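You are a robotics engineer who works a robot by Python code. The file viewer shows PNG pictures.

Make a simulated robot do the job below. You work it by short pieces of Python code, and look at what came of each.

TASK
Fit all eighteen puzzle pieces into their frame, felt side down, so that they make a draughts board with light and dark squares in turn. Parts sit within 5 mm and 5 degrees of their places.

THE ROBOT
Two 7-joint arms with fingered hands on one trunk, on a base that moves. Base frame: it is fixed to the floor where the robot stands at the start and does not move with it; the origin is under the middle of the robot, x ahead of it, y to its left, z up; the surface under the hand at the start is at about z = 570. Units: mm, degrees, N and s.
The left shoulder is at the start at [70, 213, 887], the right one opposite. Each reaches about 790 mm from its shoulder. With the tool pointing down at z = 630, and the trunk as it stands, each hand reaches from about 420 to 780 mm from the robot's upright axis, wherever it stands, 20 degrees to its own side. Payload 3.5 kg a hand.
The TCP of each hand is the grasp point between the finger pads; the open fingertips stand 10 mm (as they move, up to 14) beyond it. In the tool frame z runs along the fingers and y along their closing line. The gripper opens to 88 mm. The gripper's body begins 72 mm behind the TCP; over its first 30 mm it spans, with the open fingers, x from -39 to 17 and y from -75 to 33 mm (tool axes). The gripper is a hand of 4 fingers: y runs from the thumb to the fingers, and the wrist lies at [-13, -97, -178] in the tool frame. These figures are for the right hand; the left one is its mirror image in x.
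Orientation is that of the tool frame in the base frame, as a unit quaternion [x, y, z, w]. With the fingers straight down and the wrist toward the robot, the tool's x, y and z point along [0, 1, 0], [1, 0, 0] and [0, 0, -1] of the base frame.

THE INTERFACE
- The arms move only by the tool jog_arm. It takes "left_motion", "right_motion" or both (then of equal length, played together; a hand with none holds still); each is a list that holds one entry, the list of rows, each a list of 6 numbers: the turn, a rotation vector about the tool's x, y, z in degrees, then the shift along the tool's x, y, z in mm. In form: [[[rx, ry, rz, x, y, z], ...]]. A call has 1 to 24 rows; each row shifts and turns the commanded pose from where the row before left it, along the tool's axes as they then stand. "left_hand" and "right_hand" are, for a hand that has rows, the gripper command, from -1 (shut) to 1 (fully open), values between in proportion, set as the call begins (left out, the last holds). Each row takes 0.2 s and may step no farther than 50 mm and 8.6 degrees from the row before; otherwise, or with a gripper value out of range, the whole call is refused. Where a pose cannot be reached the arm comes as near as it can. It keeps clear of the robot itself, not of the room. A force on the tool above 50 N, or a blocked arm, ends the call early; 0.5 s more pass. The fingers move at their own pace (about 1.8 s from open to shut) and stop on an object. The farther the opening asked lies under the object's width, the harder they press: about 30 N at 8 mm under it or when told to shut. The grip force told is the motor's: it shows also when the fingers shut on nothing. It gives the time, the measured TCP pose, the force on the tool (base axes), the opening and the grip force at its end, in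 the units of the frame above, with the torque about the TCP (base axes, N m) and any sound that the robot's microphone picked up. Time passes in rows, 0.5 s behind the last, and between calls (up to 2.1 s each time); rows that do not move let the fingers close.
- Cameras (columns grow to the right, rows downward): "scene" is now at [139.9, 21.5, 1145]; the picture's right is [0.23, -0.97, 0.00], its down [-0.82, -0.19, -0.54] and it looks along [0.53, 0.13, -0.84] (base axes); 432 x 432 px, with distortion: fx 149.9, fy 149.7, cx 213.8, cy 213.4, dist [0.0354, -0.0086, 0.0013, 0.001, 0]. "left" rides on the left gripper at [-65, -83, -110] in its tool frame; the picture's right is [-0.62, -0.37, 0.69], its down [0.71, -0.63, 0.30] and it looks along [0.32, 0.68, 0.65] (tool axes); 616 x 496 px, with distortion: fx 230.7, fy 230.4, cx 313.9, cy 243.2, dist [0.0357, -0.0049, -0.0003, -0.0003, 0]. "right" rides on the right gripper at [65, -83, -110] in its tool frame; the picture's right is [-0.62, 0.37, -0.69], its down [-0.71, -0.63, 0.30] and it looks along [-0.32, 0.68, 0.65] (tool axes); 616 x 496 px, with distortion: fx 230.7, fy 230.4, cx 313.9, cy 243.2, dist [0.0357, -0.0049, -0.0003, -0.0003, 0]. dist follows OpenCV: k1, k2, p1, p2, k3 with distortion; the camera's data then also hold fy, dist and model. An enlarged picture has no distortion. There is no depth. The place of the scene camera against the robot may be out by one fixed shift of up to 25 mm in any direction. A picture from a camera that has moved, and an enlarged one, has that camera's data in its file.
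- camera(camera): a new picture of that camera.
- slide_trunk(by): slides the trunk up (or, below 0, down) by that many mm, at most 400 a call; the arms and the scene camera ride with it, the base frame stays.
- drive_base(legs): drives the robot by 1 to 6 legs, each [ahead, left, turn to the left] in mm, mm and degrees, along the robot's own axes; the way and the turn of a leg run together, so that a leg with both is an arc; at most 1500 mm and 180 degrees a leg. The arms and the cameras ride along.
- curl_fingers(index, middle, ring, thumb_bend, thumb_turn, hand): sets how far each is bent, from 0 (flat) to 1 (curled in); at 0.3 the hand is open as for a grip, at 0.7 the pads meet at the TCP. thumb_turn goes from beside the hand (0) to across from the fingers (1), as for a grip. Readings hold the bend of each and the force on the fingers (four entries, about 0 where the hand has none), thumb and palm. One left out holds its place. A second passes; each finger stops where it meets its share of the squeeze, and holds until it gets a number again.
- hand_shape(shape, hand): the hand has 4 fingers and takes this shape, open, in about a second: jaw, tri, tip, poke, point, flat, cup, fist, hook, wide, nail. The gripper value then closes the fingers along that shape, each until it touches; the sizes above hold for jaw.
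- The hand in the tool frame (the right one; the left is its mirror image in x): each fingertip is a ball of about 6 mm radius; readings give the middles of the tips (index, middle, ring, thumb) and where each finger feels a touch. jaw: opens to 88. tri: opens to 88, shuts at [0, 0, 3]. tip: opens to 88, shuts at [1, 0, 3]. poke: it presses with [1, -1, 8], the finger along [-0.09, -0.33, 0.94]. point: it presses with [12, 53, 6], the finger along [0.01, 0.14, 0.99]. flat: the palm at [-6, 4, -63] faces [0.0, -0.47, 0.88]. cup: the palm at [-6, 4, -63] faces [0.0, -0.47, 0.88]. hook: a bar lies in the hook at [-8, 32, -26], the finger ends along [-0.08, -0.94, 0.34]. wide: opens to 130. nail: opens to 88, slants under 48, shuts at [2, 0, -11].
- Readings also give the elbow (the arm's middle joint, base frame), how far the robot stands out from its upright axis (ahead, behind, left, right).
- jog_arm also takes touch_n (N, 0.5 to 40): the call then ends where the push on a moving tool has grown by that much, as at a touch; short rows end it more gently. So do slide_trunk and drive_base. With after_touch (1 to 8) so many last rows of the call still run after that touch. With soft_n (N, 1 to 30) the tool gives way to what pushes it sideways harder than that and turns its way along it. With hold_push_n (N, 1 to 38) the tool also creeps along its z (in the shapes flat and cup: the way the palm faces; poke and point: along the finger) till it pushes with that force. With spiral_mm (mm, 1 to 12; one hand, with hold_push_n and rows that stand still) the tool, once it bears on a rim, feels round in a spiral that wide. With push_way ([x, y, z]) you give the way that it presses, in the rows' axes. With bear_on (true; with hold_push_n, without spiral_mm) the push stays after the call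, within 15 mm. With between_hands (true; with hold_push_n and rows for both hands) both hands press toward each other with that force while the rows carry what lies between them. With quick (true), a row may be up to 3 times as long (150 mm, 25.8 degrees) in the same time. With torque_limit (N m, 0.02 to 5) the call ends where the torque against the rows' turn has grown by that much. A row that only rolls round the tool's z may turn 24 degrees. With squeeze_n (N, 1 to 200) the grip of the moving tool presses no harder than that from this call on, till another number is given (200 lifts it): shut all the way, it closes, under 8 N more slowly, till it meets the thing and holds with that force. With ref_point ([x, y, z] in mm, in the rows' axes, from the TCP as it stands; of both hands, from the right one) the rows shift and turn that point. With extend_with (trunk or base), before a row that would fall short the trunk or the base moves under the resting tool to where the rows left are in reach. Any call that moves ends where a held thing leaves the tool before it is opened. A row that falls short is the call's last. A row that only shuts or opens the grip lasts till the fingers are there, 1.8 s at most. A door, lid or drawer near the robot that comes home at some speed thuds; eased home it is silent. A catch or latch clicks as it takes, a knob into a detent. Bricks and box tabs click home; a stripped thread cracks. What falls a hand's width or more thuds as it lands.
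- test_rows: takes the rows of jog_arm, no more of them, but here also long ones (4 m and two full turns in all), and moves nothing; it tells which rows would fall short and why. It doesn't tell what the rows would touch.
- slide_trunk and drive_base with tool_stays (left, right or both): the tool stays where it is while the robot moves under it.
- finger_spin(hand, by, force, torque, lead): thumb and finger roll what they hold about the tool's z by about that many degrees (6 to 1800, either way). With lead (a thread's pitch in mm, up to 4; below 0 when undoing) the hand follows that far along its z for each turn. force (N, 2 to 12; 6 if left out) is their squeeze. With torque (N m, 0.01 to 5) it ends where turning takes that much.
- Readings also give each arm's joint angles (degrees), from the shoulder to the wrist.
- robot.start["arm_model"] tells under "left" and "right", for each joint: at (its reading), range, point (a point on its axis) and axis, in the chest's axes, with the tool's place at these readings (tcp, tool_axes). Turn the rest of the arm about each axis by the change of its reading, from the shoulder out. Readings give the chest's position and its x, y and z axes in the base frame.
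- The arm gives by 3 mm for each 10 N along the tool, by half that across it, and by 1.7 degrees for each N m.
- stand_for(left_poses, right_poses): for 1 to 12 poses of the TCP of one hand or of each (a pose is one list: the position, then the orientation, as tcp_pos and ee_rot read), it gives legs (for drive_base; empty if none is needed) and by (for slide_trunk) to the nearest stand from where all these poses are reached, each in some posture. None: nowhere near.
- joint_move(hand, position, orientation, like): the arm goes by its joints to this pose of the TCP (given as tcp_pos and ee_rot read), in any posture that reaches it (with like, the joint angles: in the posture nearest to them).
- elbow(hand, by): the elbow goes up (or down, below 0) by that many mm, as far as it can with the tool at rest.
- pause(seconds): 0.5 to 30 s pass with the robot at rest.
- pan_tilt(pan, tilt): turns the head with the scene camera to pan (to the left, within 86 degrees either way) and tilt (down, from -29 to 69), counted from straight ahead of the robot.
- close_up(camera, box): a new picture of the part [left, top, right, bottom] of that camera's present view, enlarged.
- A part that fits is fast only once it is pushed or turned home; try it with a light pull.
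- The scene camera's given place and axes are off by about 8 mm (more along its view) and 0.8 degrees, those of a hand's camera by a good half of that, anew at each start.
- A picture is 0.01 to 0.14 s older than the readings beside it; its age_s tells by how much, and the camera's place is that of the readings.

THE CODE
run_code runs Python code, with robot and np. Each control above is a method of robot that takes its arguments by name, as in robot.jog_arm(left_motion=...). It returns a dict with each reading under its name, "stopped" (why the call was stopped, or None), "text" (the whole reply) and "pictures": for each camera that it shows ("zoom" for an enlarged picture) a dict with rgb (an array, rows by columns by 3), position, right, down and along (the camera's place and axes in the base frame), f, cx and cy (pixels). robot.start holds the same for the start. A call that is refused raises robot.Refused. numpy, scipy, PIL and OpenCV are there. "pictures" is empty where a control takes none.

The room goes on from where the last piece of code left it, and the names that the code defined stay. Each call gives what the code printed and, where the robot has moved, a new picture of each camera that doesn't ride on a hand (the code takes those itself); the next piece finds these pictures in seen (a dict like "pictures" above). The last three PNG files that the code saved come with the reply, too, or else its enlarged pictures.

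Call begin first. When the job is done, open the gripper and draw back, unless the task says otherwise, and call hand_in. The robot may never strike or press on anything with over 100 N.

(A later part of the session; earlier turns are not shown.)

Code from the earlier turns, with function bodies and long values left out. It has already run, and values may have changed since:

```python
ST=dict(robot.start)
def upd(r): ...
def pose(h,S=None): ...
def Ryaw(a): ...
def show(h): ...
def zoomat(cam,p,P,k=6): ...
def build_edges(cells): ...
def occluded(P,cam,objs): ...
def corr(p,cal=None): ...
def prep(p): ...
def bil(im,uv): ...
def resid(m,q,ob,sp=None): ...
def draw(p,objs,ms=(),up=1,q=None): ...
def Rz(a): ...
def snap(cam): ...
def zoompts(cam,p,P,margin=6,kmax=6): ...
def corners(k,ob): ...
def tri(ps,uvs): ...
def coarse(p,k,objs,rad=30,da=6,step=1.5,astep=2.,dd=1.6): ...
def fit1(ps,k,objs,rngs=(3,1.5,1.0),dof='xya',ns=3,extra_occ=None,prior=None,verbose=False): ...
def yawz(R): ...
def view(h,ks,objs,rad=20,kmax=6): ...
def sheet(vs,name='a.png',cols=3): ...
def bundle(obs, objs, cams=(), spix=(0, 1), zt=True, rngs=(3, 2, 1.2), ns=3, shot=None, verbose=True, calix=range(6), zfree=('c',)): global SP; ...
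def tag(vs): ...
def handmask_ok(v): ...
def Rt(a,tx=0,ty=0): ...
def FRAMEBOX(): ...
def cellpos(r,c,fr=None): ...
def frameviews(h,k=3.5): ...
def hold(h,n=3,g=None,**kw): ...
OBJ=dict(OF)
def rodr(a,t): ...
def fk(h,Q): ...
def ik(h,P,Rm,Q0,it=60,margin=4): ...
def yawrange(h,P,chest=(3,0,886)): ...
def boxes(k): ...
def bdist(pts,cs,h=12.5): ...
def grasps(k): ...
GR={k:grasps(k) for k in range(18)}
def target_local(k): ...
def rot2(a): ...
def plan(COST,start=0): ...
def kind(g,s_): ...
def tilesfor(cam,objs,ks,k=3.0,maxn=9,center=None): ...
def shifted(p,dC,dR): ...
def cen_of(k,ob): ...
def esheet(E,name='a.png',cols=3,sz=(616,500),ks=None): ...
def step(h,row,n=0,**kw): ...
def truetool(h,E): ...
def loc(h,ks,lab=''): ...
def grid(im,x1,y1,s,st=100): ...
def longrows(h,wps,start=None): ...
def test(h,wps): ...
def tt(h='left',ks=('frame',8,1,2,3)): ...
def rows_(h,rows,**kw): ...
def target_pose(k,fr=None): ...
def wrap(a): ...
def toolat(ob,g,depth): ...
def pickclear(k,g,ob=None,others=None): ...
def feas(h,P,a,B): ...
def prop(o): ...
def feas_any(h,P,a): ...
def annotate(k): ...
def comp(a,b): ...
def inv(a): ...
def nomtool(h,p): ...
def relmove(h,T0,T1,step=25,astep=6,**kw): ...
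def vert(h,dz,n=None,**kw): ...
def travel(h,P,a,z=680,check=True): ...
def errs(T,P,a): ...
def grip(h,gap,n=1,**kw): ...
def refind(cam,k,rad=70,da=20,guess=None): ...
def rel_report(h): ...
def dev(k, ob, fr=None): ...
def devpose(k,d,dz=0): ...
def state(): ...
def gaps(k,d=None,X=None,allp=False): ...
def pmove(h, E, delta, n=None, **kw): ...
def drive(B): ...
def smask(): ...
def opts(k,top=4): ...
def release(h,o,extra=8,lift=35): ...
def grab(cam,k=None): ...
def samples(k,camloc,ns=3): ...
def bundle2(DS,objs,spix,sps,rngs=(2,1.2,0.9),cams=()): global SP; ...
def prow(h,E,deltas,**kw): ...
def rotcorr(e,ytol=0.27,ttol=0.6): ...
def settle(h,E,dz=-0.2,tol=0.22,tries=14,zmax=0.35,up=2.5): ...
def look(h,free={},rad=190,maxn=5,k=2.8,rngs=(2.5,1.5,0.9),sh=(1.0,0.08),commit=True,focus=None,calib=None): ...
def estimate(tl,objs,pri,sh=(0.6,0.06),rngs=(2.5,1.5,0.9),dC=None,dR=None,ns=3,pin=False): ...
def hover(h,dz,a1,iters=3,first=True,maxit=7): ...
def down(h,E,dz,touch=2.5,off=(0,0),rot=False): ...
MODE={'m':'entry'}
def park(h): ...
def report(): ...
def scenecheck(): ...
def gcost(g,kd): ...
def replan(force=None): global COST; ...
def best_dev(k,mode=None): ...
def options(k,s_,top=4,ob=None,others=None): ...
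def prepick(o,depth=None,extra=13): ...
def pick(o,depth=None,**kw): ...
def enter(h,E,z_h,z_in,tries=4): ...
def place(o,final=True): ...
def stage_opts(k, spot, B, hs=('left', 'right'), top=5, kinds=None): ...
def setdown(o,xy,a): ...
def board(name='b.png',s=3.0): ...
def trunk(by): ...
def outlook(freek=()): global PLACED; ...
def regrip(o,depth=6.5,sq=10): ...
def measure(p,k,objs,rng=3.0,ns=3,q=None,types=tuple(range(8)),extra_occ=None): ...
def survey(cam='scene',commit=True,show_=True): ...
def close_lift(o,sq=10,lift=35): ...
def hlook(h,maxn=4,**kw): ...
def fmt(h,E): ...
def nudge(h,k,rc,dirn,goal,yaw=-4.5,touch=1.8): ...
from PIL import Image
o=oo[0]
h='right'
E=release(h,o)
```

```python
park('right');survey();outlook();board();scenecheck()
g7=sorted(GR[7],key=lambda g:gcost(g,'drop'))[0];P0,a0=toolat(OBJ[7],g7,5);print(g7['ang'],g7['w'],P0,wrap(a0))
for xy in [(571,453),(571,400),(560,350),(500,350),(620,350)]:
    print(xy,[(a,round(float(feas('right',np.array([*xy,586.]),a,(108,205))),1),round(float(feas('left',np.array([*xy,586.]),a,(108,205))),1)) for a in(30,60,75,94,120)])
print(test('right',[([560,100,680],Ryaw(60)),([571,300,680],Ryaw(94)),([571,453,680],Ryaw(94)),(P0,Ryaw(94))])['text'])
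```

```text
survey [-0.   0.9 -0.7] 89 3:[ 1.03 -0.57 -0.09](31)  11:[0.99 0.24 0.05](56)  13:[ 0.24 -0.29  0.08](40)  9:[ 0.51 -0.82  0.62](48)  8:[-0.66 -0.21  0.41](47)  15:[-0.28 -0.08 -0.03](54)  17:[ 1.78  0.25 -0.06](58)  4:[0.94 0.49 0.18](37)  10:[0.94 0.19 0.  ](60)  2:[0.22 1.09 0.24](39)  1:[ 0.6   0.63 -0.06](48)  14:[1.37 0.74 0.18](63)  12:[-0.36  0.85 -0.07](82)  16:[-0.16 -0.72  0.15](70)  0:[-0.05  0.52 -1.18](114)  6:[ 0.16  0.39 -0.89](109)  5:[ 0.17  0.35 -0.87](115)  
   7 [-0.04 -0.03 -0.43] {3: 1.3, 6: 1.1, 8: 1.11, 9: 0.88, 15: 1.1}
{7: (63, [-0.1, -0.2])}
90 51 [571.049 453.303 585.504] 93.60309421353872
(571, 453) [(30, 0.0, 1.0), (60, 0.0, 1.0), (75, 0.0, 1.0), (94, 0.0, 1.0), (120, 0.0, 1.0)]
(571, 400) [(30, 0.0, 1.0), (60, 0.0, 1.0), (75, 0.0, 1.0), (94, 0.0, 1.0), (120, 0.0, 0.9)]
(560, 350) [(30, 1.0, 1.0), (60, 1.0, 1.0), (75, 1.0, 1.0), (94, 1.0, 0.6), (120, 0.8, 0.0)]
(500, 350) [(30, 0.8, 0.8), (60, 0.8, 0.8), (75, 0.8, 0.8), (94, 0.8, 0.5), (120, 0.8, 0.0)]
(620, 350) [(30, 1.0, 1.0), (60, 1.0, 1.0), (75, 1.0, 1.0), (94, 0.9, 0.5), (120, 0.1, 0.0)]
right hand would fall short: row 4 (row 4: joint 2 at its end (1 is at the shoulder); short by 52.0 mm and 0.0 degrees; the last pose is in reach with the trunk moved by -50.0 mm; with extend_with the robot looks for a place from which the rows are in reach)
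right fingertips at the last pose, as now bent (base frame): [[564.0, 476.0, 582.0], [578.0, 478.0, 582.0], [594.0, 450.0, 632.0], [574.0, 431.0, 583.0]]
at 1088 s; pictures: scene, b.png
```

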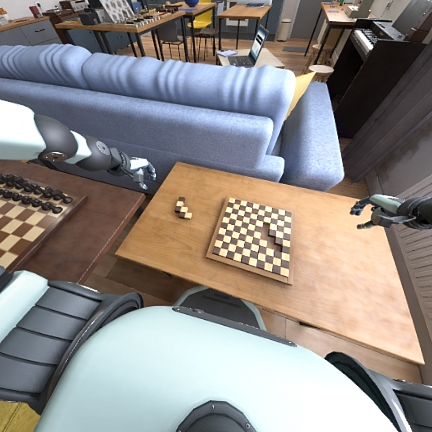

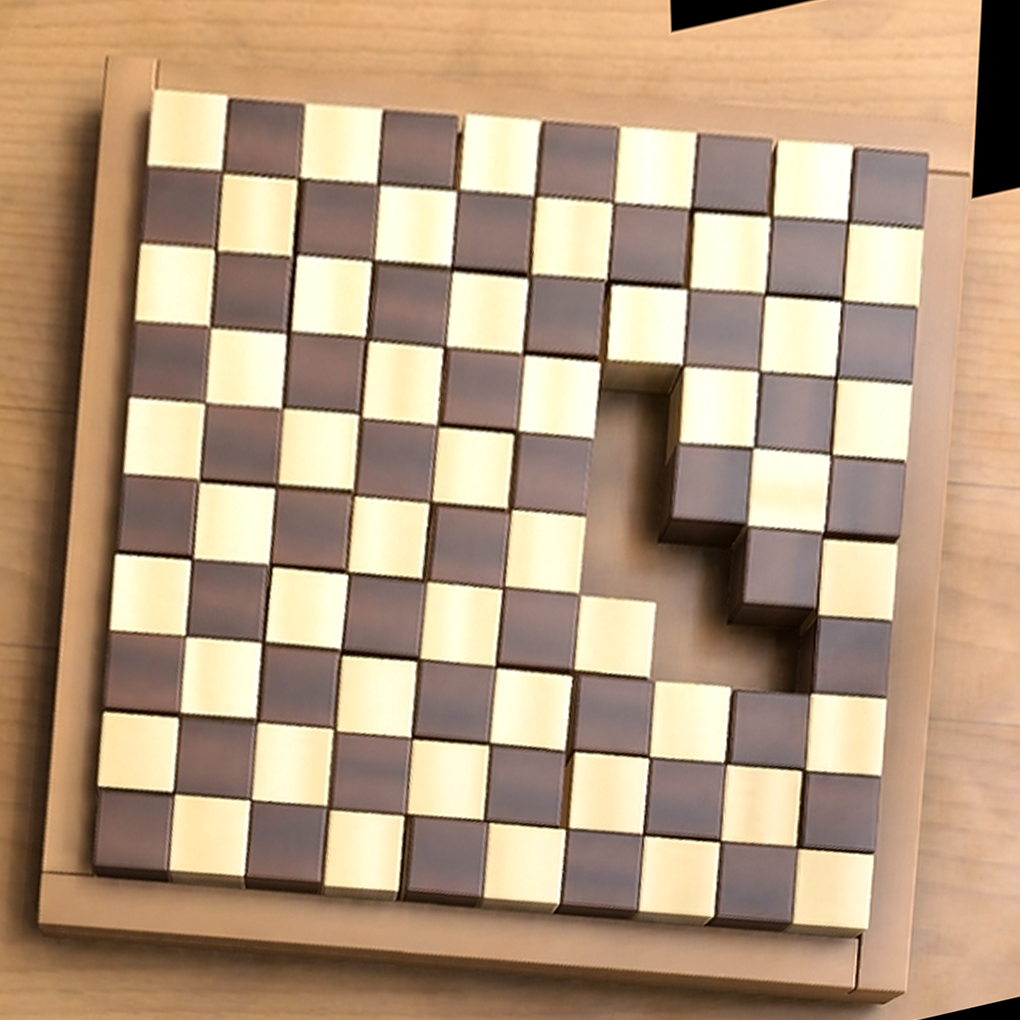

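```python
fin,out=stage_opts(7,None,(108,205));o=out[0];assert o['h']=='left' and o['g']['ang']==90
E=pick(o)
print(test('left',[([585,352,655],Ryaw(60)),([585,352,586],Ryaw(60))])['text'])
E=setdown(o,(585,352),60);esheet(E)
```

```text
final grip right drop ang 90 w 51 m 6.5 off -0 -4 a1 85 cost 1.02
final grip left drop ang 270 w 25 m 2.7 off -25 17 a1 -95 cost 3.28
final grip left drop ang 0 w 51 m 1.2 off 11 17 a1 -5 cost 3.95
final grip right drop ang 0 w 51 m 1.2 off 11 17 a1 -5 cost 3.95
first grip left ang 90 w 51 m 6.5 off -0 -4 a0 94 [571. 453. 586.] cl 93
first grip left ang 180 w 51 m 3.2 off -9 -17 a0 -176 [555. 439. 586.] cl 93
first grip left ang 270 w 25 m 2.7 off -25 17 a0 -86 [595. 468. 586.] cl 93
first grip left ang 0 w 51 m 1.2 off 11 17 a0 4 [555. 437. 586.] cl 93
pick err [ -1.62  -0.2  -32.16  -0.02   0.33   0.26] inl 75 / 75
pick err [ -0.24  -0.15 -15.28  -0.07  -0.26  -0.05] inl 78 / 78
pick err [ 0.78 -0.04 -0.96 -0.22  0.09 -0.04] inl 72 / 72
view bias [ 0.01 -0.03  0.03] [-0.02 -0.08 -0.05]
in hand: cen [-1.1  -4.46  6.41] tilt [ 0.21 -0.1 ] yaw -90.04 gap 62.0 gf 0.0 [0.0, 0.0, 0.1, 0.0, 0.0, 0.0]
in hand: cen [-1.   -4.79  6.65] tilt [ 0.13 -0.41] yaw -90.23 gap 45.2 gf 9.9 [5.7, 4.3, 0.0, 0.1, 10.1, 0.0]
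inl 78 / 78 grip z 0.43 -> 0.66
every row is in reach
left fingertips at the last pose, as now bent (base frame): [[606.0, 374.0, 582.0], [594.0, 381.0, 582.0], [565.0, 360.0, 640.0], [570.0, 327.0, 583.0]]
clear of pieces 55 frame 37 min x 523.0
set z -0.1 [0.1, 0.2, 1.4]
staged [635.7 343.5 569.6] -30.4 143
at 1108 s; pictures: scene, a.png
```

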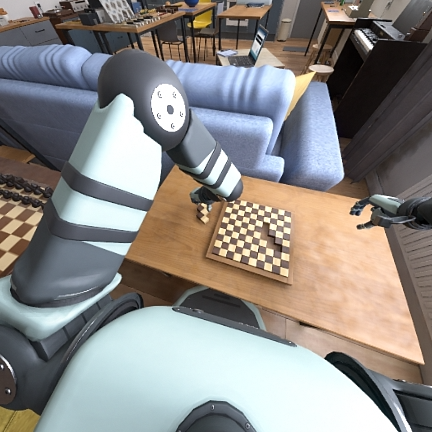

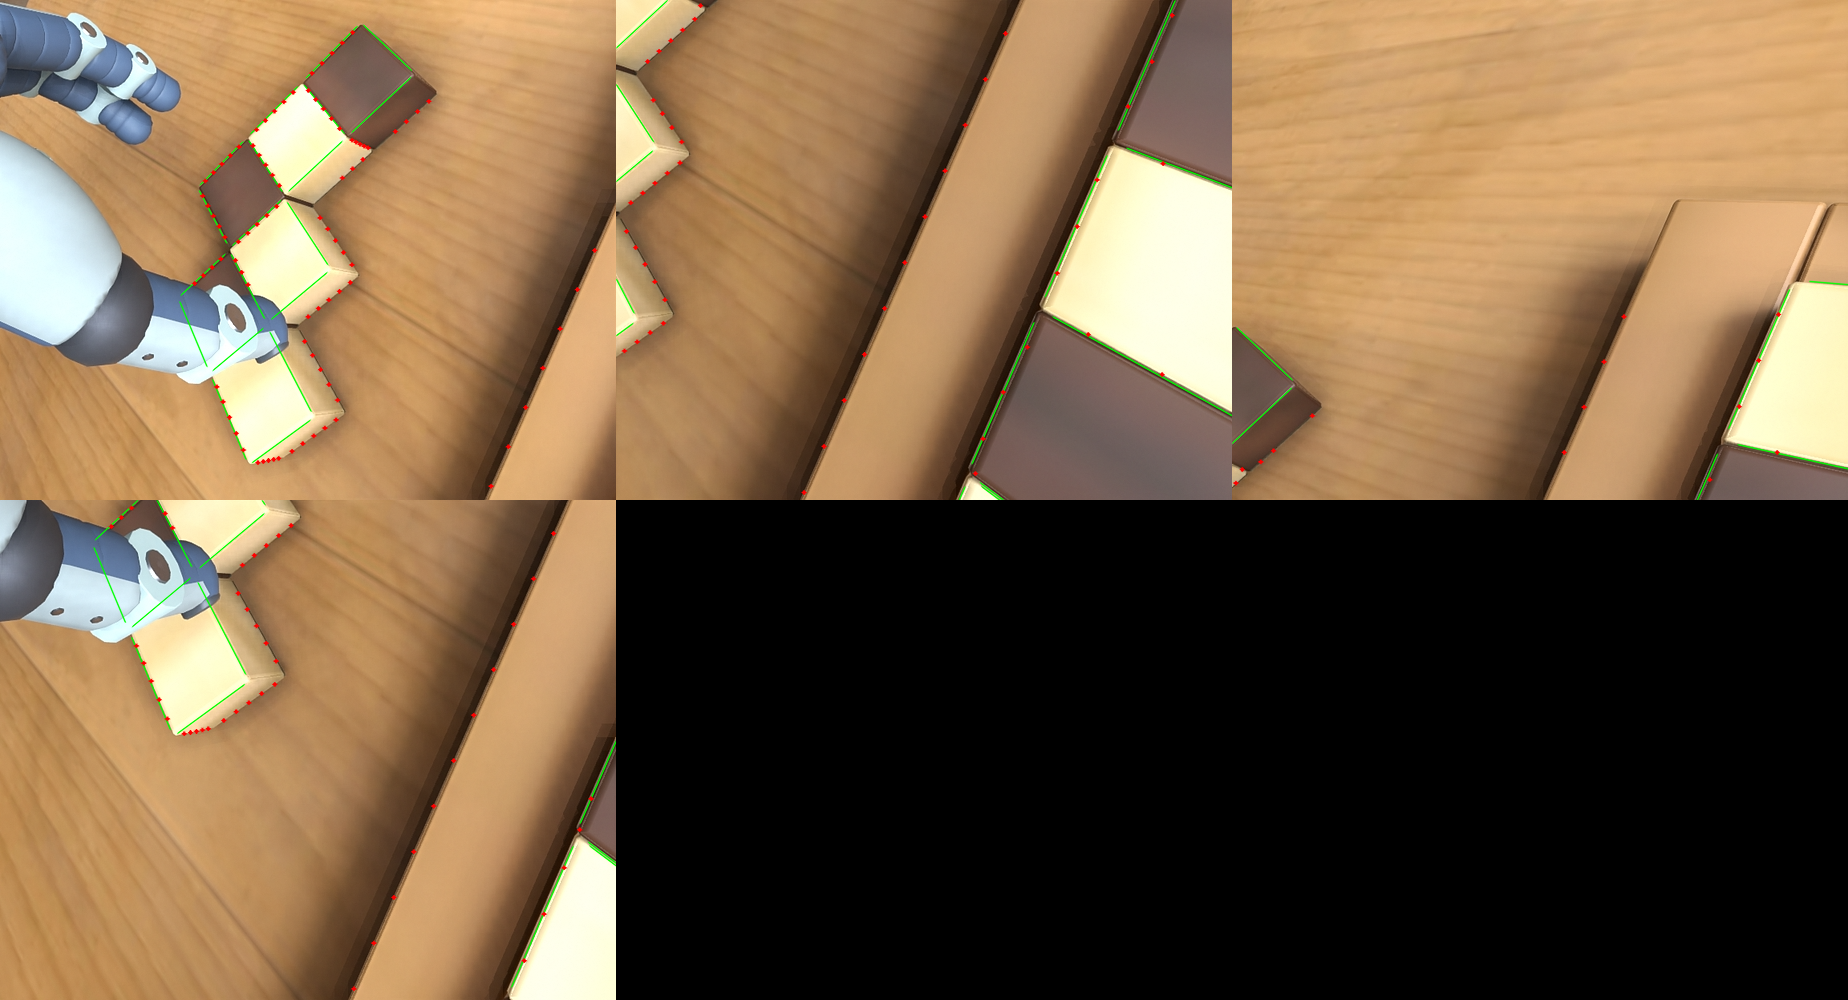

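```python
park('left');oo=opts(7,4)
P0,a0=toolat(OBJ[7],g7,5);a0=wrap(a0);P1,a1=toolat(target_pose(7),g7,5);a1=wrap(a1)
o=dict(g=g7,h='right',kind='drop',a0=a0,a1=a1,P0=P0,P1=P1);print(P0,a0,P1,a1)
print(test('right',[([570,100,680],Ryaw(30)),([*P0[:2],680],Ryaw(a0)),(P0,Ryaw(a0)),([*P0[:2],655],Ryaw(a0)),([*P1[:2],655],Ryaw(a1)),(P1,Ryaw(a1))])['text'])
```

```text
right drop cost 1.06 w 51 m 6.5 off -0 -4 yaw 60->85 cl 38 both [(110, 200)]
   right drop cost 1.20 w 51 m 3.5 off 3 -4 yaw 60->85 cl 36 both [(110, 200)]
   right drop cost 2.42 w 25 m 3.0 off 18 -17 yaw 60->85 cl 53 both [(110, 200)]
   left drop cost 3.41 w 25 m 2.7 off -25 17 yaw -120->-95 cl 47 both [(110, 20), (110, 100), (110, 200)]
[587.745 356.651 585.505] 59.55027523367727 [511.822  84.375 597.654] 85.47998857309369
every row is in reach
right fingertips at the last pose, as now bent (base frame): [[508.0, 109.0, 595.0], [522.0, 109.0, 595.0], [534.0, 79.0, 645.0], [512.0, 64.0, 596.0]]
at 1112 s; pictures: scene
```

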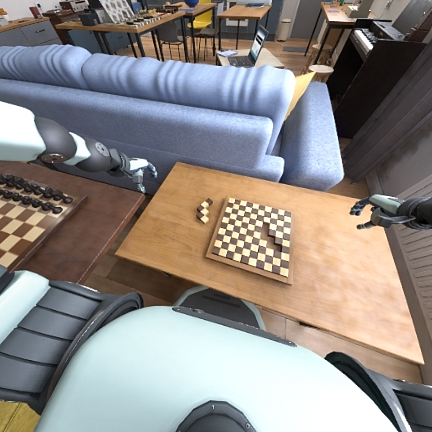

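```python
o=oo[0];E=pick(o);esheet(E)
```

```text
pick err [ -0.8   -1.16 -32.31  -0.14  -0.03  -0.04] inl 126 / 126
pick err [  0.1    0.02 -15.57  -0.09  -0.03   0.02] inl 109 / 109
pick err [-0.9  -0.55 -0.64  0.42  0.12 -0.03] inl 85 / 89
  err [-0.03  0.71  0.02  0.35  0.09 -0.  ]
view bias [ 0.  0. -0.] [0.03 0.   0.  ]
in hand: cen [ 0.09 -3.7   9.15] tilt [-0.25 -0.26] yaw -90.01 gap 62.7 gf 0.0 [0.1, 0.0, 0.1, 0.0, 0.0, 0.0]
in hand: cen [-0.1  -3.49  8.69] tilt [-0.36 -0.52] yaw -90.02 gap 46.0 gf 10.6 [4.8, 5.2, 0.1, 0.0, 9.8, 0.1]
inl 94 / 94 grip z 3.13 -> 2.66
at 1124 s; pictures: scene, a.png
```

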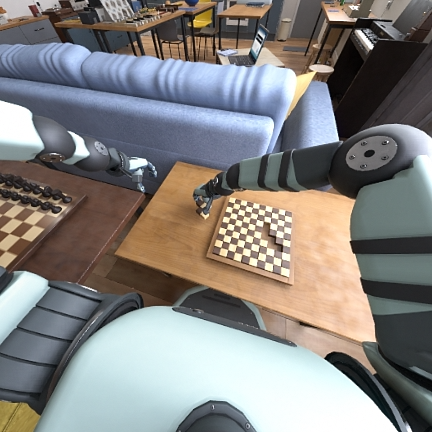

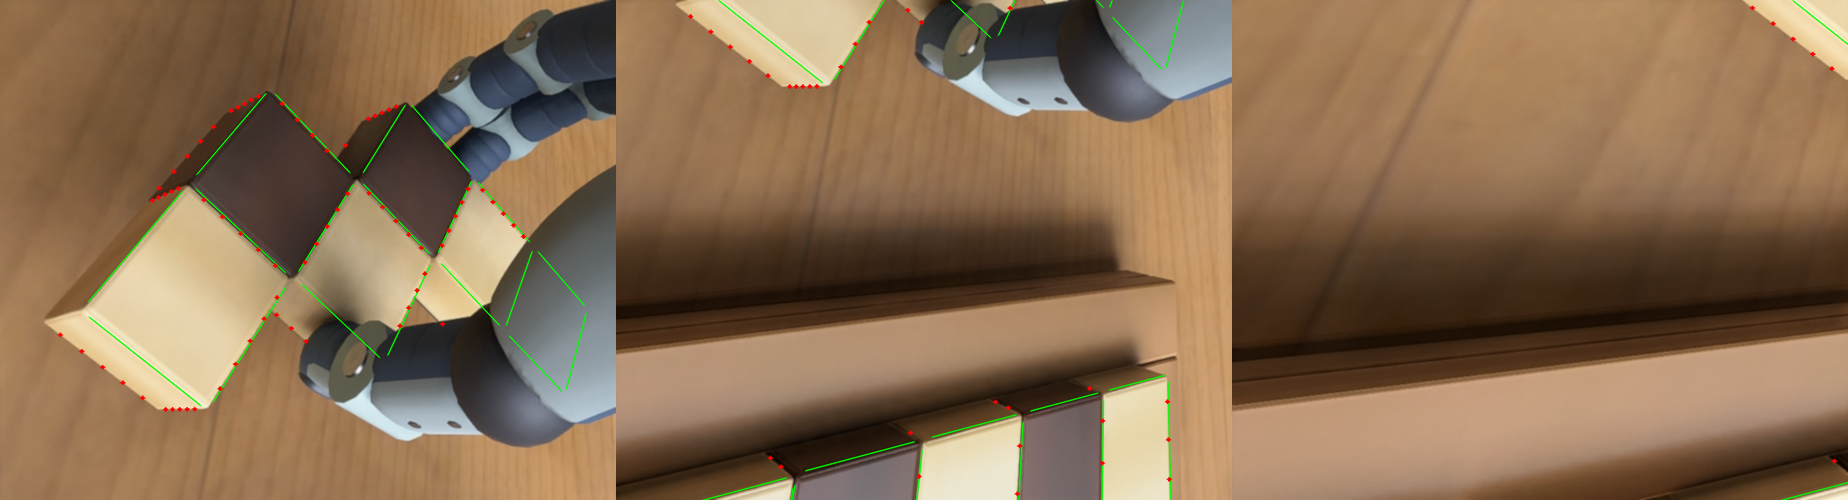

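```python
h='right';MODE['m']='entry';E=hover(h,20.5,o['a1'],iters=2);E=enter(h,E,20.5,14);MODE['m']='final';E=settle(h,E,dz=11.8,zmax=0.4,tol=0.35,tries=8);print(best_dev(7)[0]);esheet(E)
```

```text
hover dev [ 0.94 -0.39 27.33  0.22  0.03 -0.41] gaps {3: 0.96, 9: -0.11, 8: 0.77, 15: 2.09, 6: 1.67} inl 213 F [0.0, -0.4, -0.4] hand [ -0.3  -0.4 -90. ] sl -0.3
 hover dev [-1.06 -0.87 20.92  0.15 -0.04 -0.34] gaps {3: 0.52, 9: 0.91, 8: 0.28, 15: 0.11, 6: 0.16} inl 161 F [0.7, 0.3, -1.1] hand [ -0.2  -0.4 -90. ] sl -0.3
 hover dev [ 0.39  0.41 20.65  0.13  0.05 -0.39] gaps {3: 1.7, 9: 0.39, 8: 1.58, 15: 1.58, 6: 0.84} inl 140 F [0.1, 0.4, -0.7] hand [ -0.2  -0.4 -90. ] sl -0.3
goal [-0.07  0.   -0.32] mean [ 0.18  0.21 20.58] gaps at goal {3: 1.4, 9: 0.88, 8: 1.16, 15: 1.14, 6: 1.14}
to 14.0: dev [-0.04  0.82 14.57  0.1  -0.1  -0.37] gaps {3: 2.13, 9: 0.81, 8: 1.44, 15: 1.18, 6: 0.41} inl 128 F [0.4, -0.1, 0.0] hand [ -0.2  -0.2 -90. ] sl -0.3
 try 0 dev [ 0.11  0.09 12.12 -0.45  2.34 -0.18] gaps {3: 1.57, 9: 0.75, 8: 1.16, 15: 1.41, 6: 0.95} inl 125 F [0.2, 0.0, -1.4] hand [  0.4  -2.7 -89.8] sl -0.1
accepted
[-0.096  0.018 -0.33 ]
at 1132 s; pictures: scene, a.png
```

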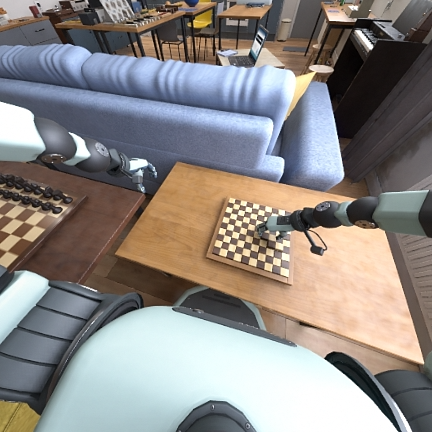

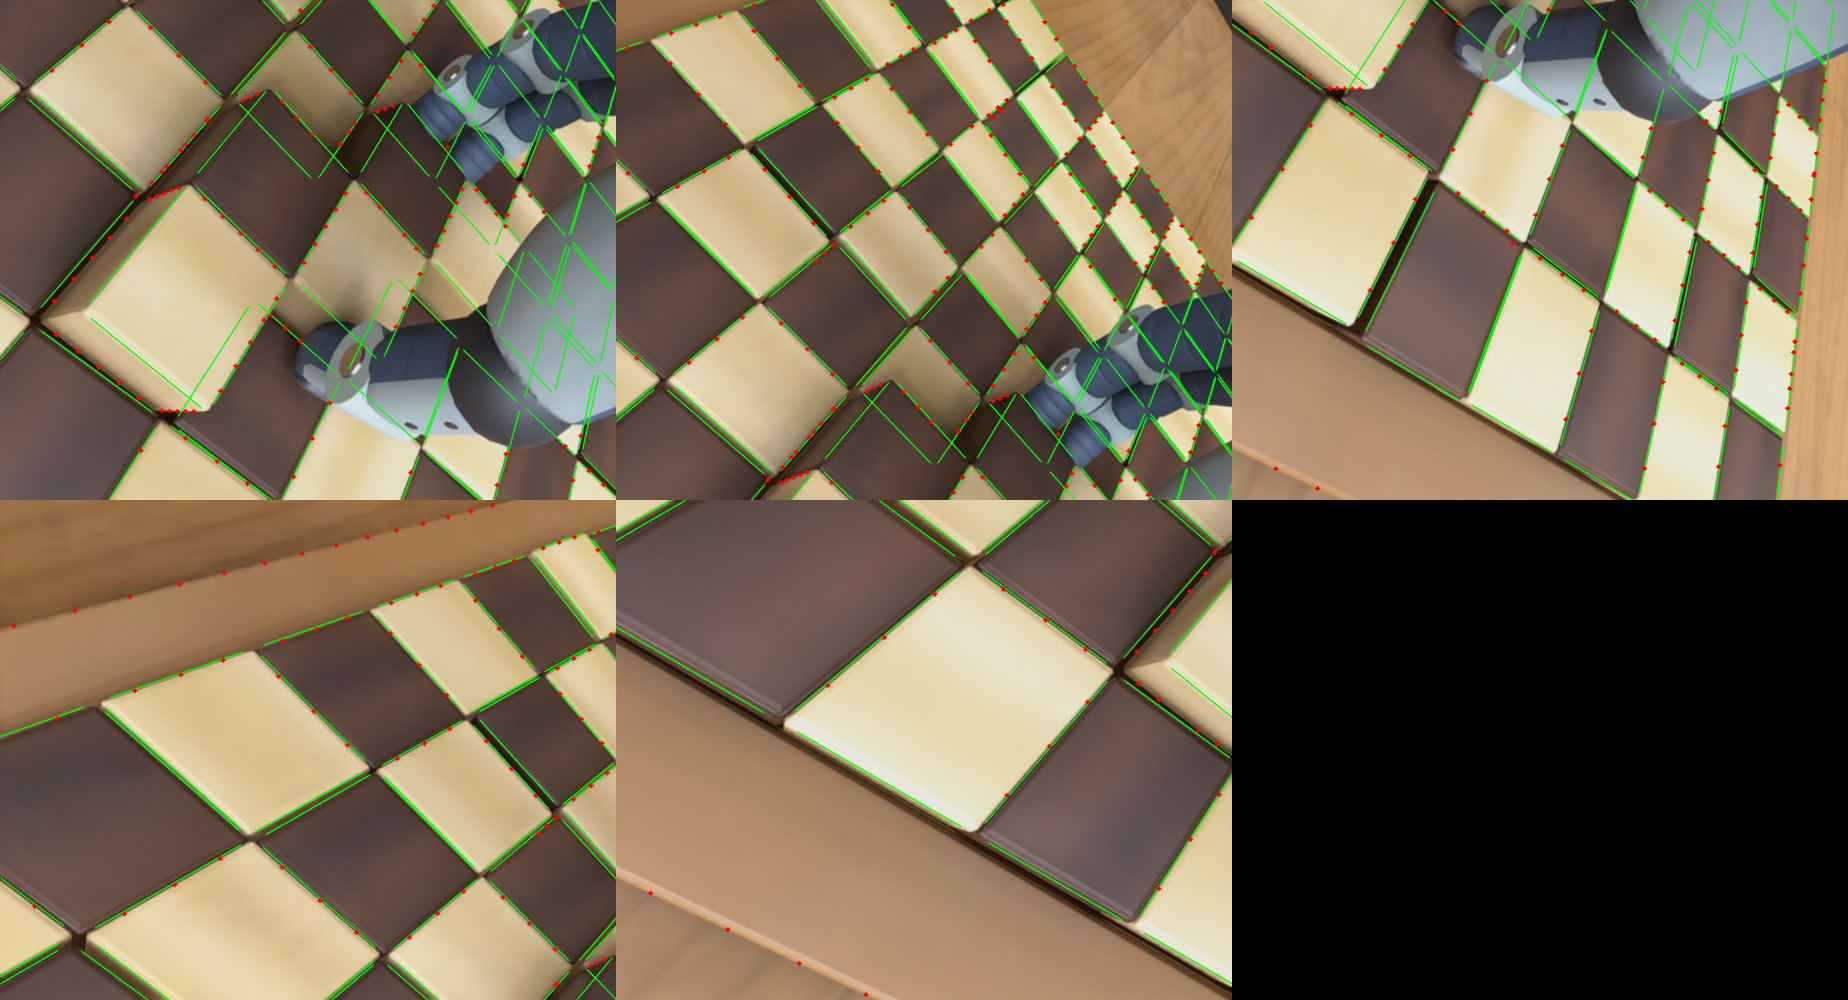

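```python
E=hlook(h,rngs=(2.5,1.4,.9));print(fmt(h,E))
if abs(E['dev'][3:5]).max()>1.0:
    E=down(h,E,12.0,rot=True)
    E=settle(h,E,dz=11.8,zmax=0.4,tol=0.35,tries=6)
print(fmt(h,E))
```

```text
dev [ 0.11  0.1  12.12 -0.43  2.36 -0.18] gaps {3: 1.58, 9: 0.75, 8: 1.16, 15: 1.42, 6: 0.94} inl 124 F [0.2, 0.0, -1.4] hand [  0.4  -2.7 -89.8] sl -0.1
to 12.0: dev [-0.53  0.03 11.99 -0.16  0.73 -0.16] gaps {3: 1.53, 9: 1.39, 8: 1.08, 15: 0.79, 6: 0.68} inl 162 F [0.5, 0.8, -1.8] hand [  0.4  -2.7 -89.8] sl -0.1
 try 0 dev [-0.67 -0.07 13.   -0.42 -0.11 -0.2 ] gaps {3: 1.4, 9: 1.51, 8: 0.9, 15: 0.65, 6: 0.56} inl 130 F [0.0, 0.4, -1.2] hand [  0.4  -2.7 -89.8] sl -0.1
 try 1 dev [ 0.06  0.35 11.84 -0.41 -0.02 -0.2 ] gaps {3: 1.82, 9: 0.79, 8: 1.4, 15: 1.38, 6: 0.71} inl 123 F [0.6, -0.1, -0.7] hand [  0.4  -2.8 -89.8] sl -0.1
accepted
dev [ 0.06  0.35 11.84 -0.41 -0.02 -0.2 ] gaps {3: 1.82, 9: 0.79, 8: 1.4, 15: 1.38, 6: 0.71} inl 123 F [0.6, -0.1, -0.7] hand [  0.4  -2.8 -89.8] sl -0.1
at 1134 s; pictures: scene, 4780_zoom.png, 4781_zoom.png, 4782_zoom.png
```

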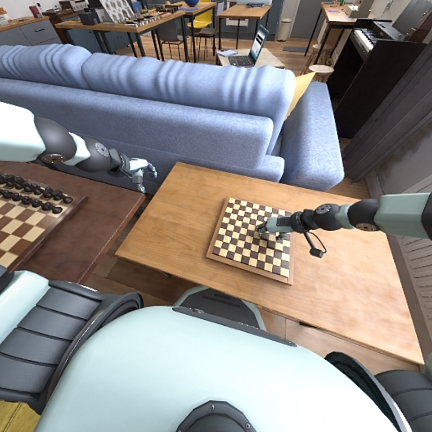

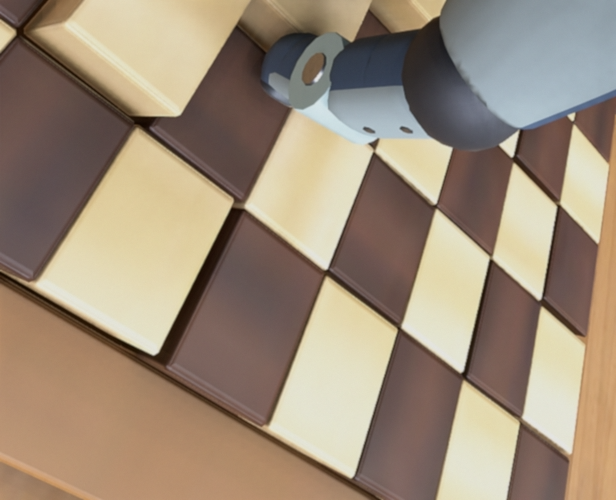

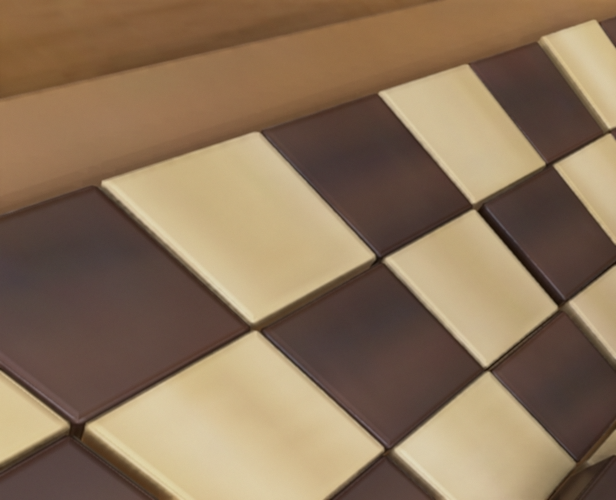

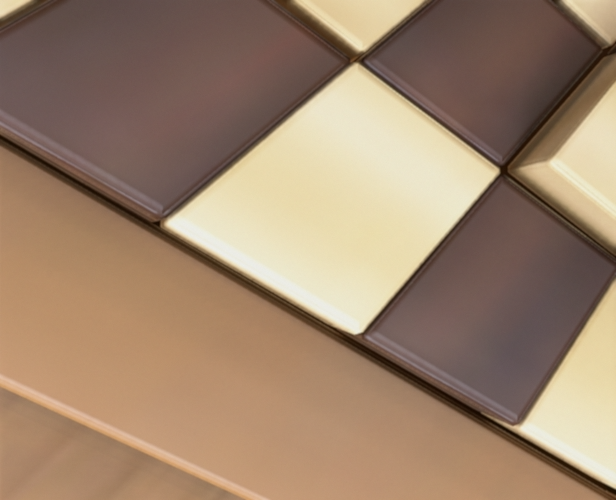

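```python
E=release(h,o);esheet(E);park('right');survey();board()
```

```text
free fit [ 0.12  0.52  0.47 -0.26  0.08 -0.47] flat fit [ 0.28  0.7   0.11 -0.04  0.02 -0.46] inl 67 / 68 sd [0.09 0.08 0.07]
gaps {3: 1.81, 9: 0.43, 8: 1.63, 15: 1.5, 6: 0.63}
survey [-0.1  1.  -0.7] 92 3:[ 0.85 -0.59 -0.23](29)  11:[0.9  0.25 0.02](55)  13:[ 0.16 -0.31  0.03](40)  9:[ 0.86 -0.64 -0.22](49)!  8:[-0.76 -0.17  0.54](43)  15:[-0.35 -0.08 -0.05](53)  17:[ 1.67  0.24 -0.03](53)  4:[0.85 0.49 0.19](35)  10:[ 0.85  0.21 -0.01](63)  2:[0.12 1.1  0.23](38)  1:[ 0.52  0.64 -0.12](48)  14:[1.26 0.74 0.21](66)  12:[-0.45  0.85 -0.02](83)  16:[-0.25 -0.7   0.14](72)!  0:[-0.17  0.57 -1.14](117)  6:[ 0.07  0.44 -0.74](107)  5:[ 0.07  0.36 -0.86](114)  7:[ 0.38  0.7  -0.47](87)
at 1142 s; pictures: scene, a.png, b.png
```

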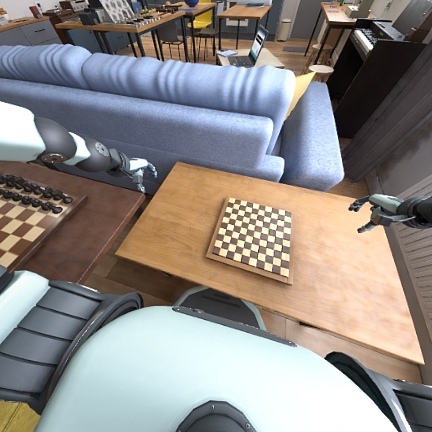

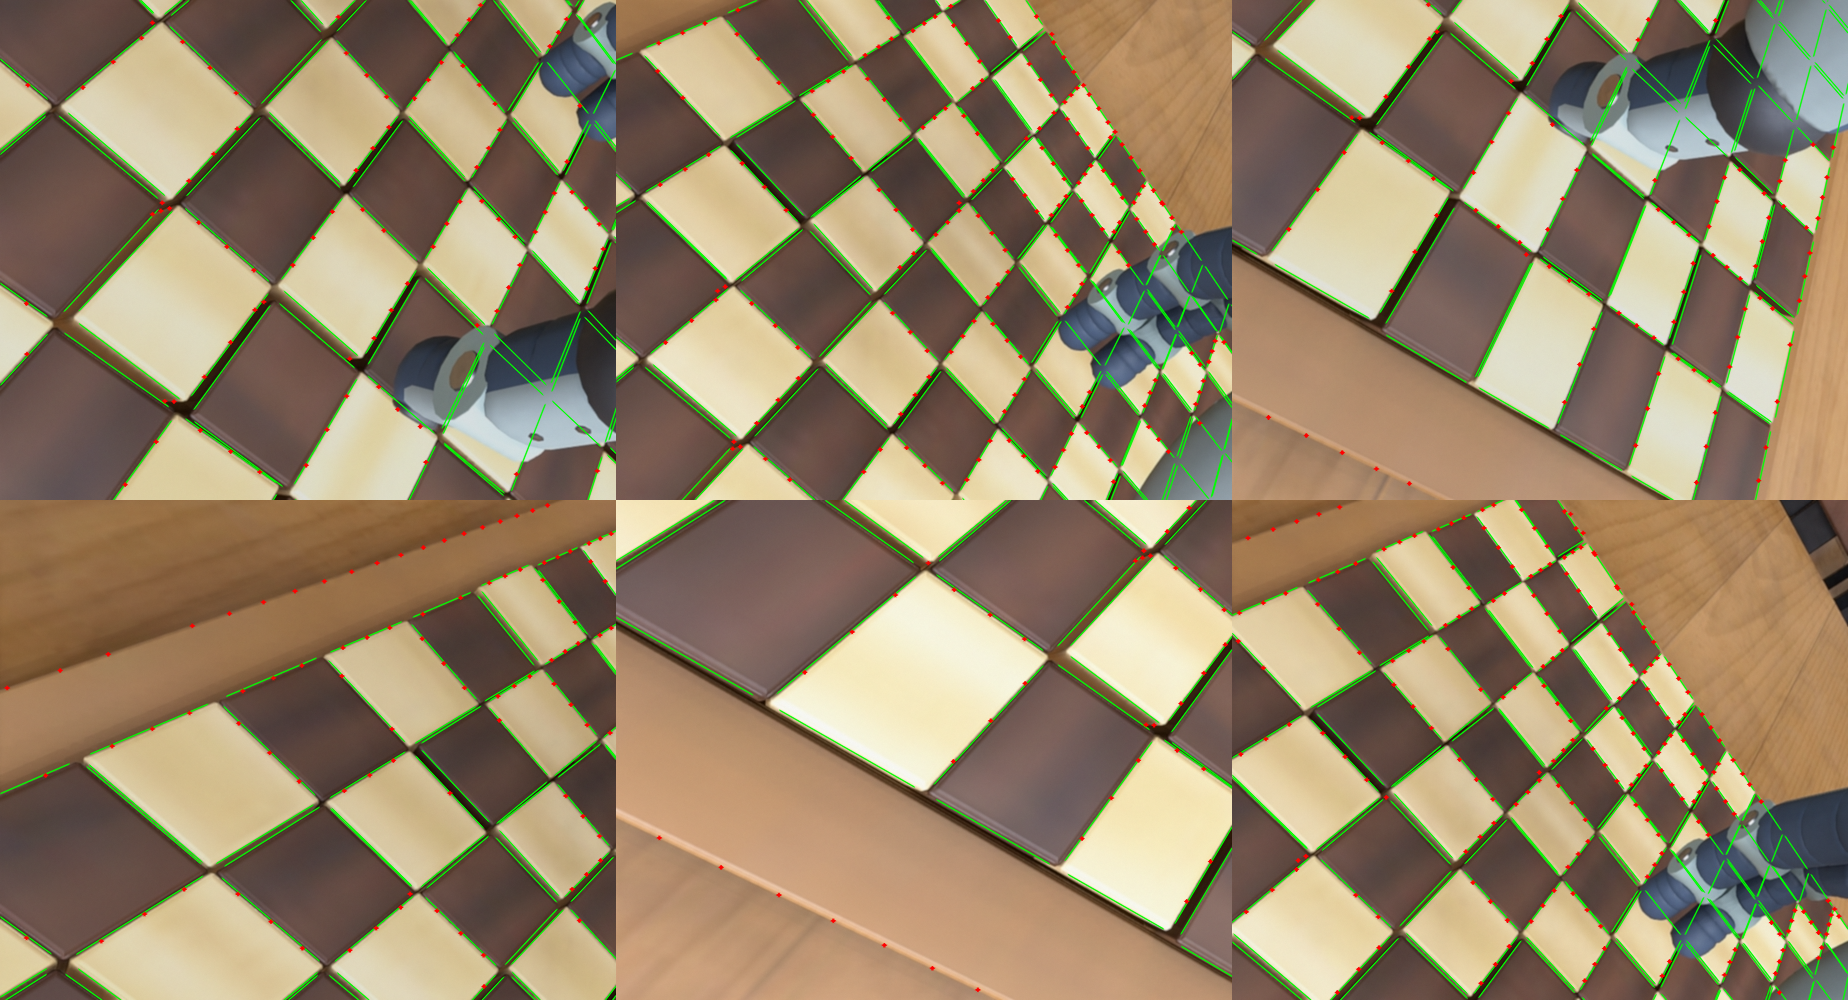

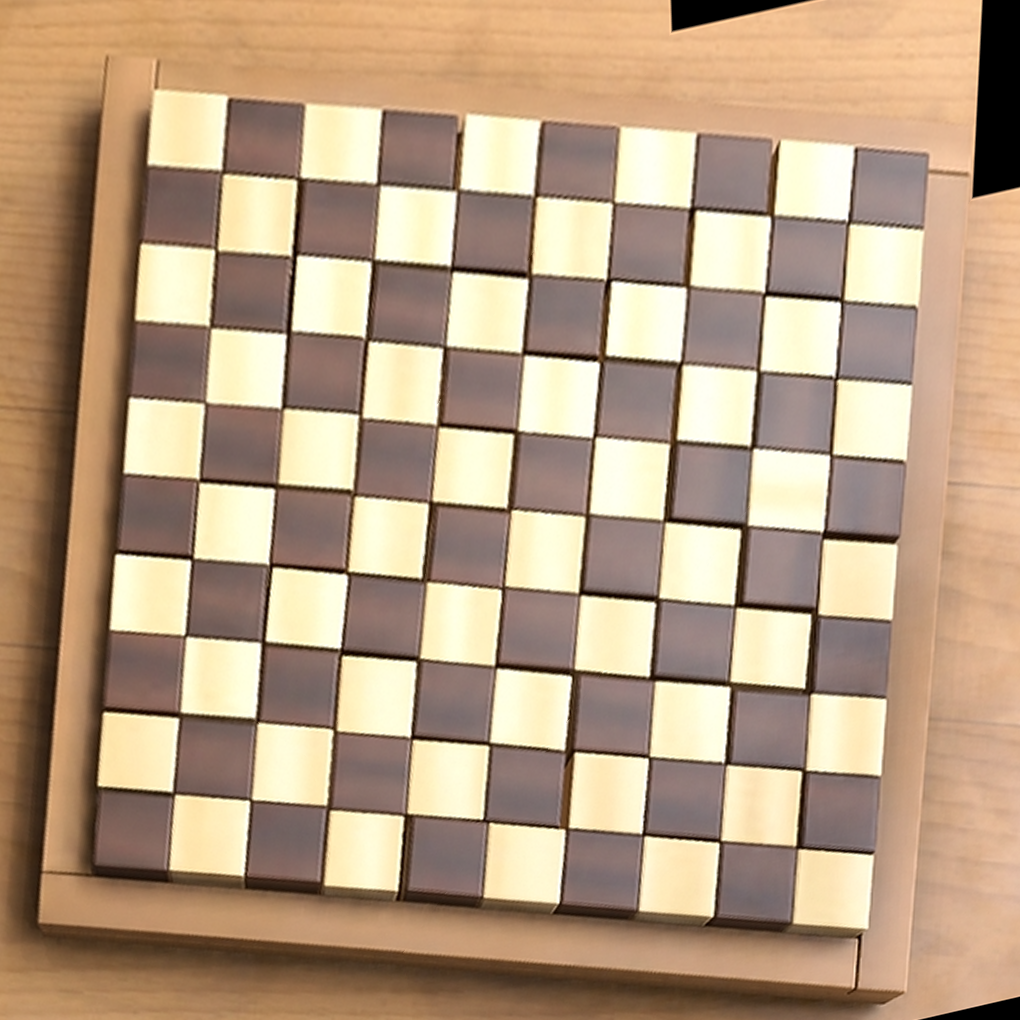

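```python
grip('right',88);grip('left',88)
travel('right',[520,-70,615],85,z=680)
p=snap('right');fr=OBJ['frame']
z=zoompts('right',p,fr[1].apply([[u,v,w] for u in(-150,150) for v in(-150,150) for w in (0,32)])+fr[0],margin=5)
Image.fromarray(z['rgb']).resize((1232,992),Image.LANCZOS).save('c.png')
E=look('right',free={j:[1,1,1.5,1.5,1.5,1] for j in range(18)},rad=360,maxn=7,k=4,commit=False,rngs=(2.5,1.5,.9))
for j in range(18):print(j,dev(j,E['objs'][j]).round(1),E['inl'][j])
```

```text
0 [-0.1  0.9  0.3 -0.2 -0.1 -1.1] 47
1 [ 0.6  0.6  0.4 -0.   0.  -0. ] 32
2 [-0.2  1.3  0.4 -0.4  0.2  0.5] 19
3 [ 0.5 -0.6  0.3  1.3  1.8  0.1] 22
4 [ 0.5  0.8  0.3 -0.6  0.1  0.1] 32
5 [ 0.1  1.1  0.2 -0.2  0.1 -0.7] 35
6 [ 0.   0.9  0.3 -0.2  0.1 -0.5] 41
7 [ 0.3  0.8  0.4 -0.2  0.1 -0.4] 34
8 [-0.7 -0.   0.3  0.   0.2  0.6] 39
9 [ 0.9 -0.9  0.1  0.4  0.3 -0.2] 11
10 [ 0.7  0.3  0.3  0.4 -0.3  0.3] 18
11 [0.9 0.2 0.  0.  0.  0. ] 0
12 [-0.5  1.6  0.1  0.3 -0.1 -0.2] 36
13 [ 0.4 -0.3 -0.1  0.3  0.3  0.1] 12
14 [ 1.1  0.8  0.4 -0.2  0.4  0.1] 48
15 [-0.2 -0.2  0.5 -0.3 -0.3  0.2] 55
16 [-0.1 -0.3  0.2 -0.1 -0.1 -0.2] 36
17 [ 1.5  0.4  0.5 -0.2 -0.1 -0. ] 21
at 1157 s; pictures: scene, c.png
```

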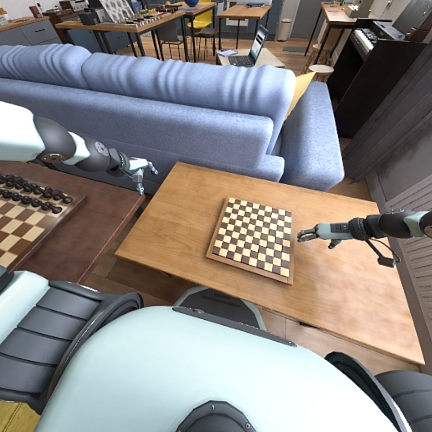

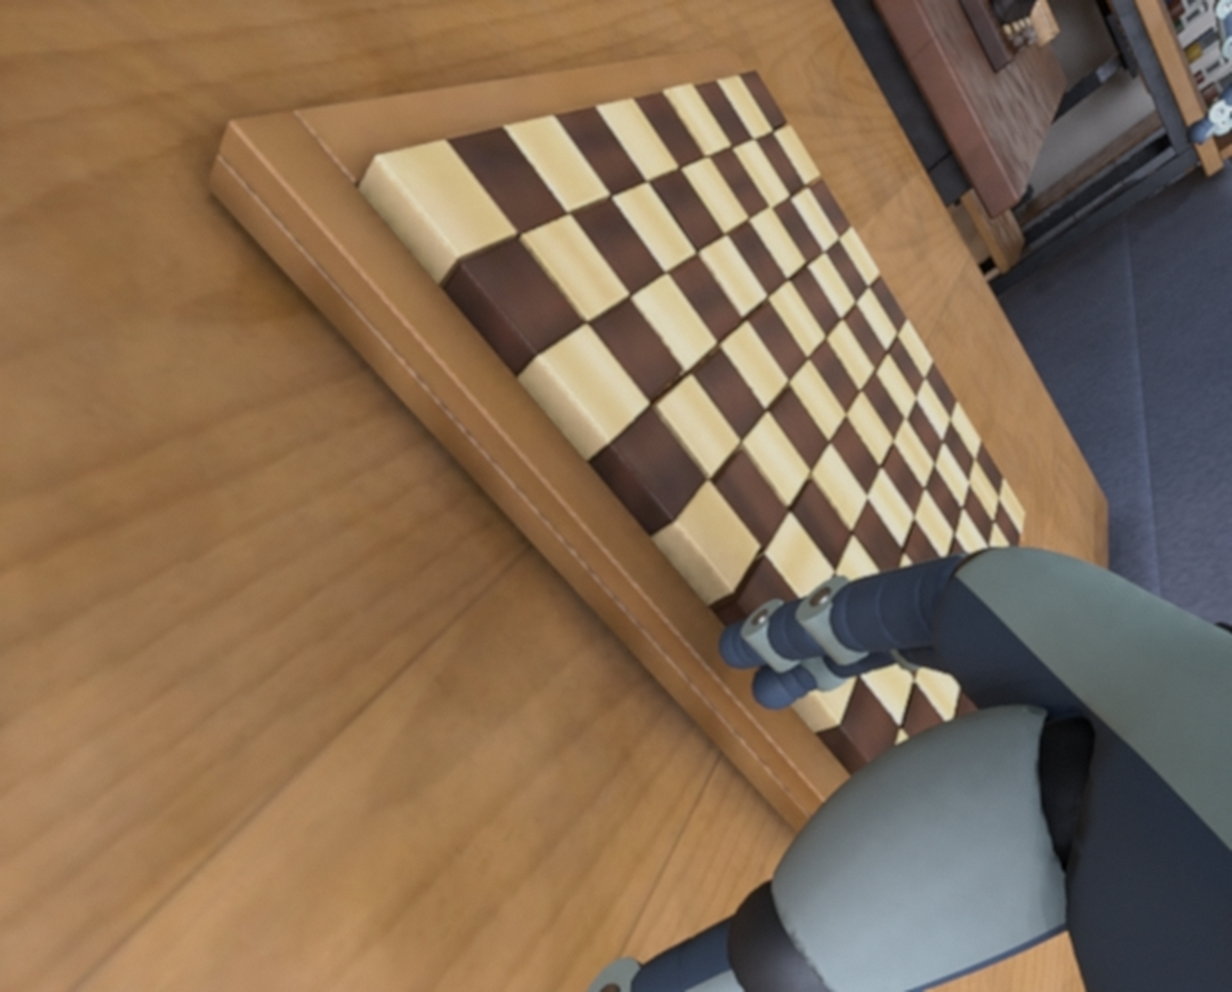

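```python
park('right');upd(robot.pause(seconds=2));survey(commit=False);board()
print(ST['left_finger_gap'],ST['right_finger_gap'],pose('left')[0],pose('right')[0])
```

```text
survey [-0.1  0.9 -0.7] 89 3:[ 1.   -0.6  -0.24](29)  11:[1.07 0.25 0.07](57)  13:[ 0.31 -0.33  0.02](40)  9:[ 1.02 -0.66 -0.25](49)  8:[-0.61 -0.18  0.53](44)  15:[-0.21 -0.08 -0.05](51)  17:[ 1.82  0.24 -0.04](56)  4:[1.01 0.44 0.23](35)  10:[1.01 0.19 0.02](60)  2:[0.29 1.09 0.23](39)  1:[ 0.65  0.63 -0.01](49)  14:[1.41 0.72 0.24](63)  12:[-0.31  0.86 -0.04](87)  16:[-0.12 -0.7   0.19](69)  0:[-0.01  0.55 -1.15](117)  6:[ 0.23  0.44 -0.74](109)  5:[ 0.22  0.35 -0.86](113)  7:[ 0.53  0.71 -0.45](87)  
83.6 81.4 [556.9 536.8 740.5] [ 556.3 -124.4  739.6]
at 1171 s; pictures: scene, b.png
```

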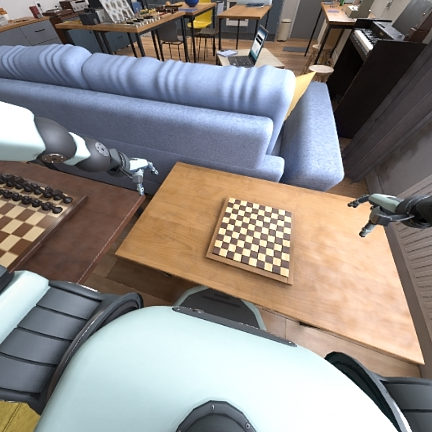

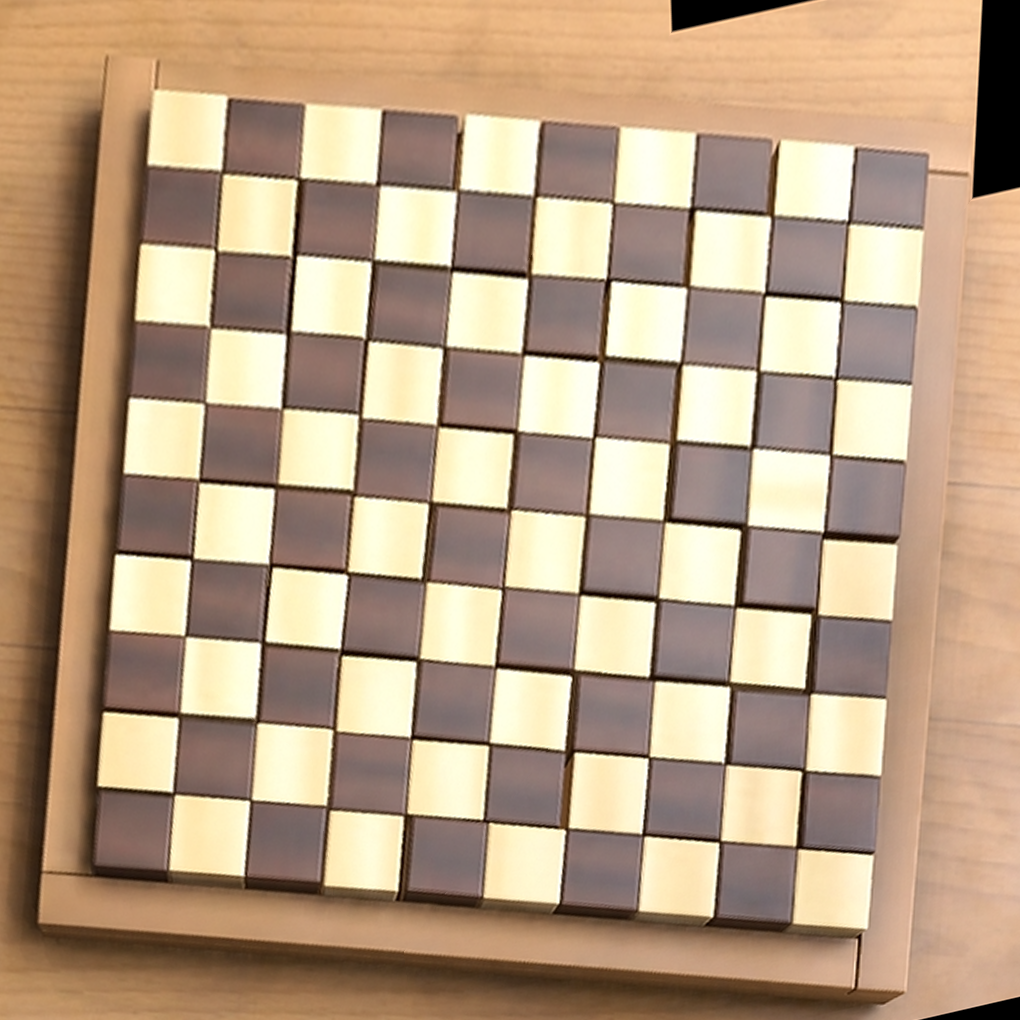

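Request:
hand_in()

```text
Handed in.
```

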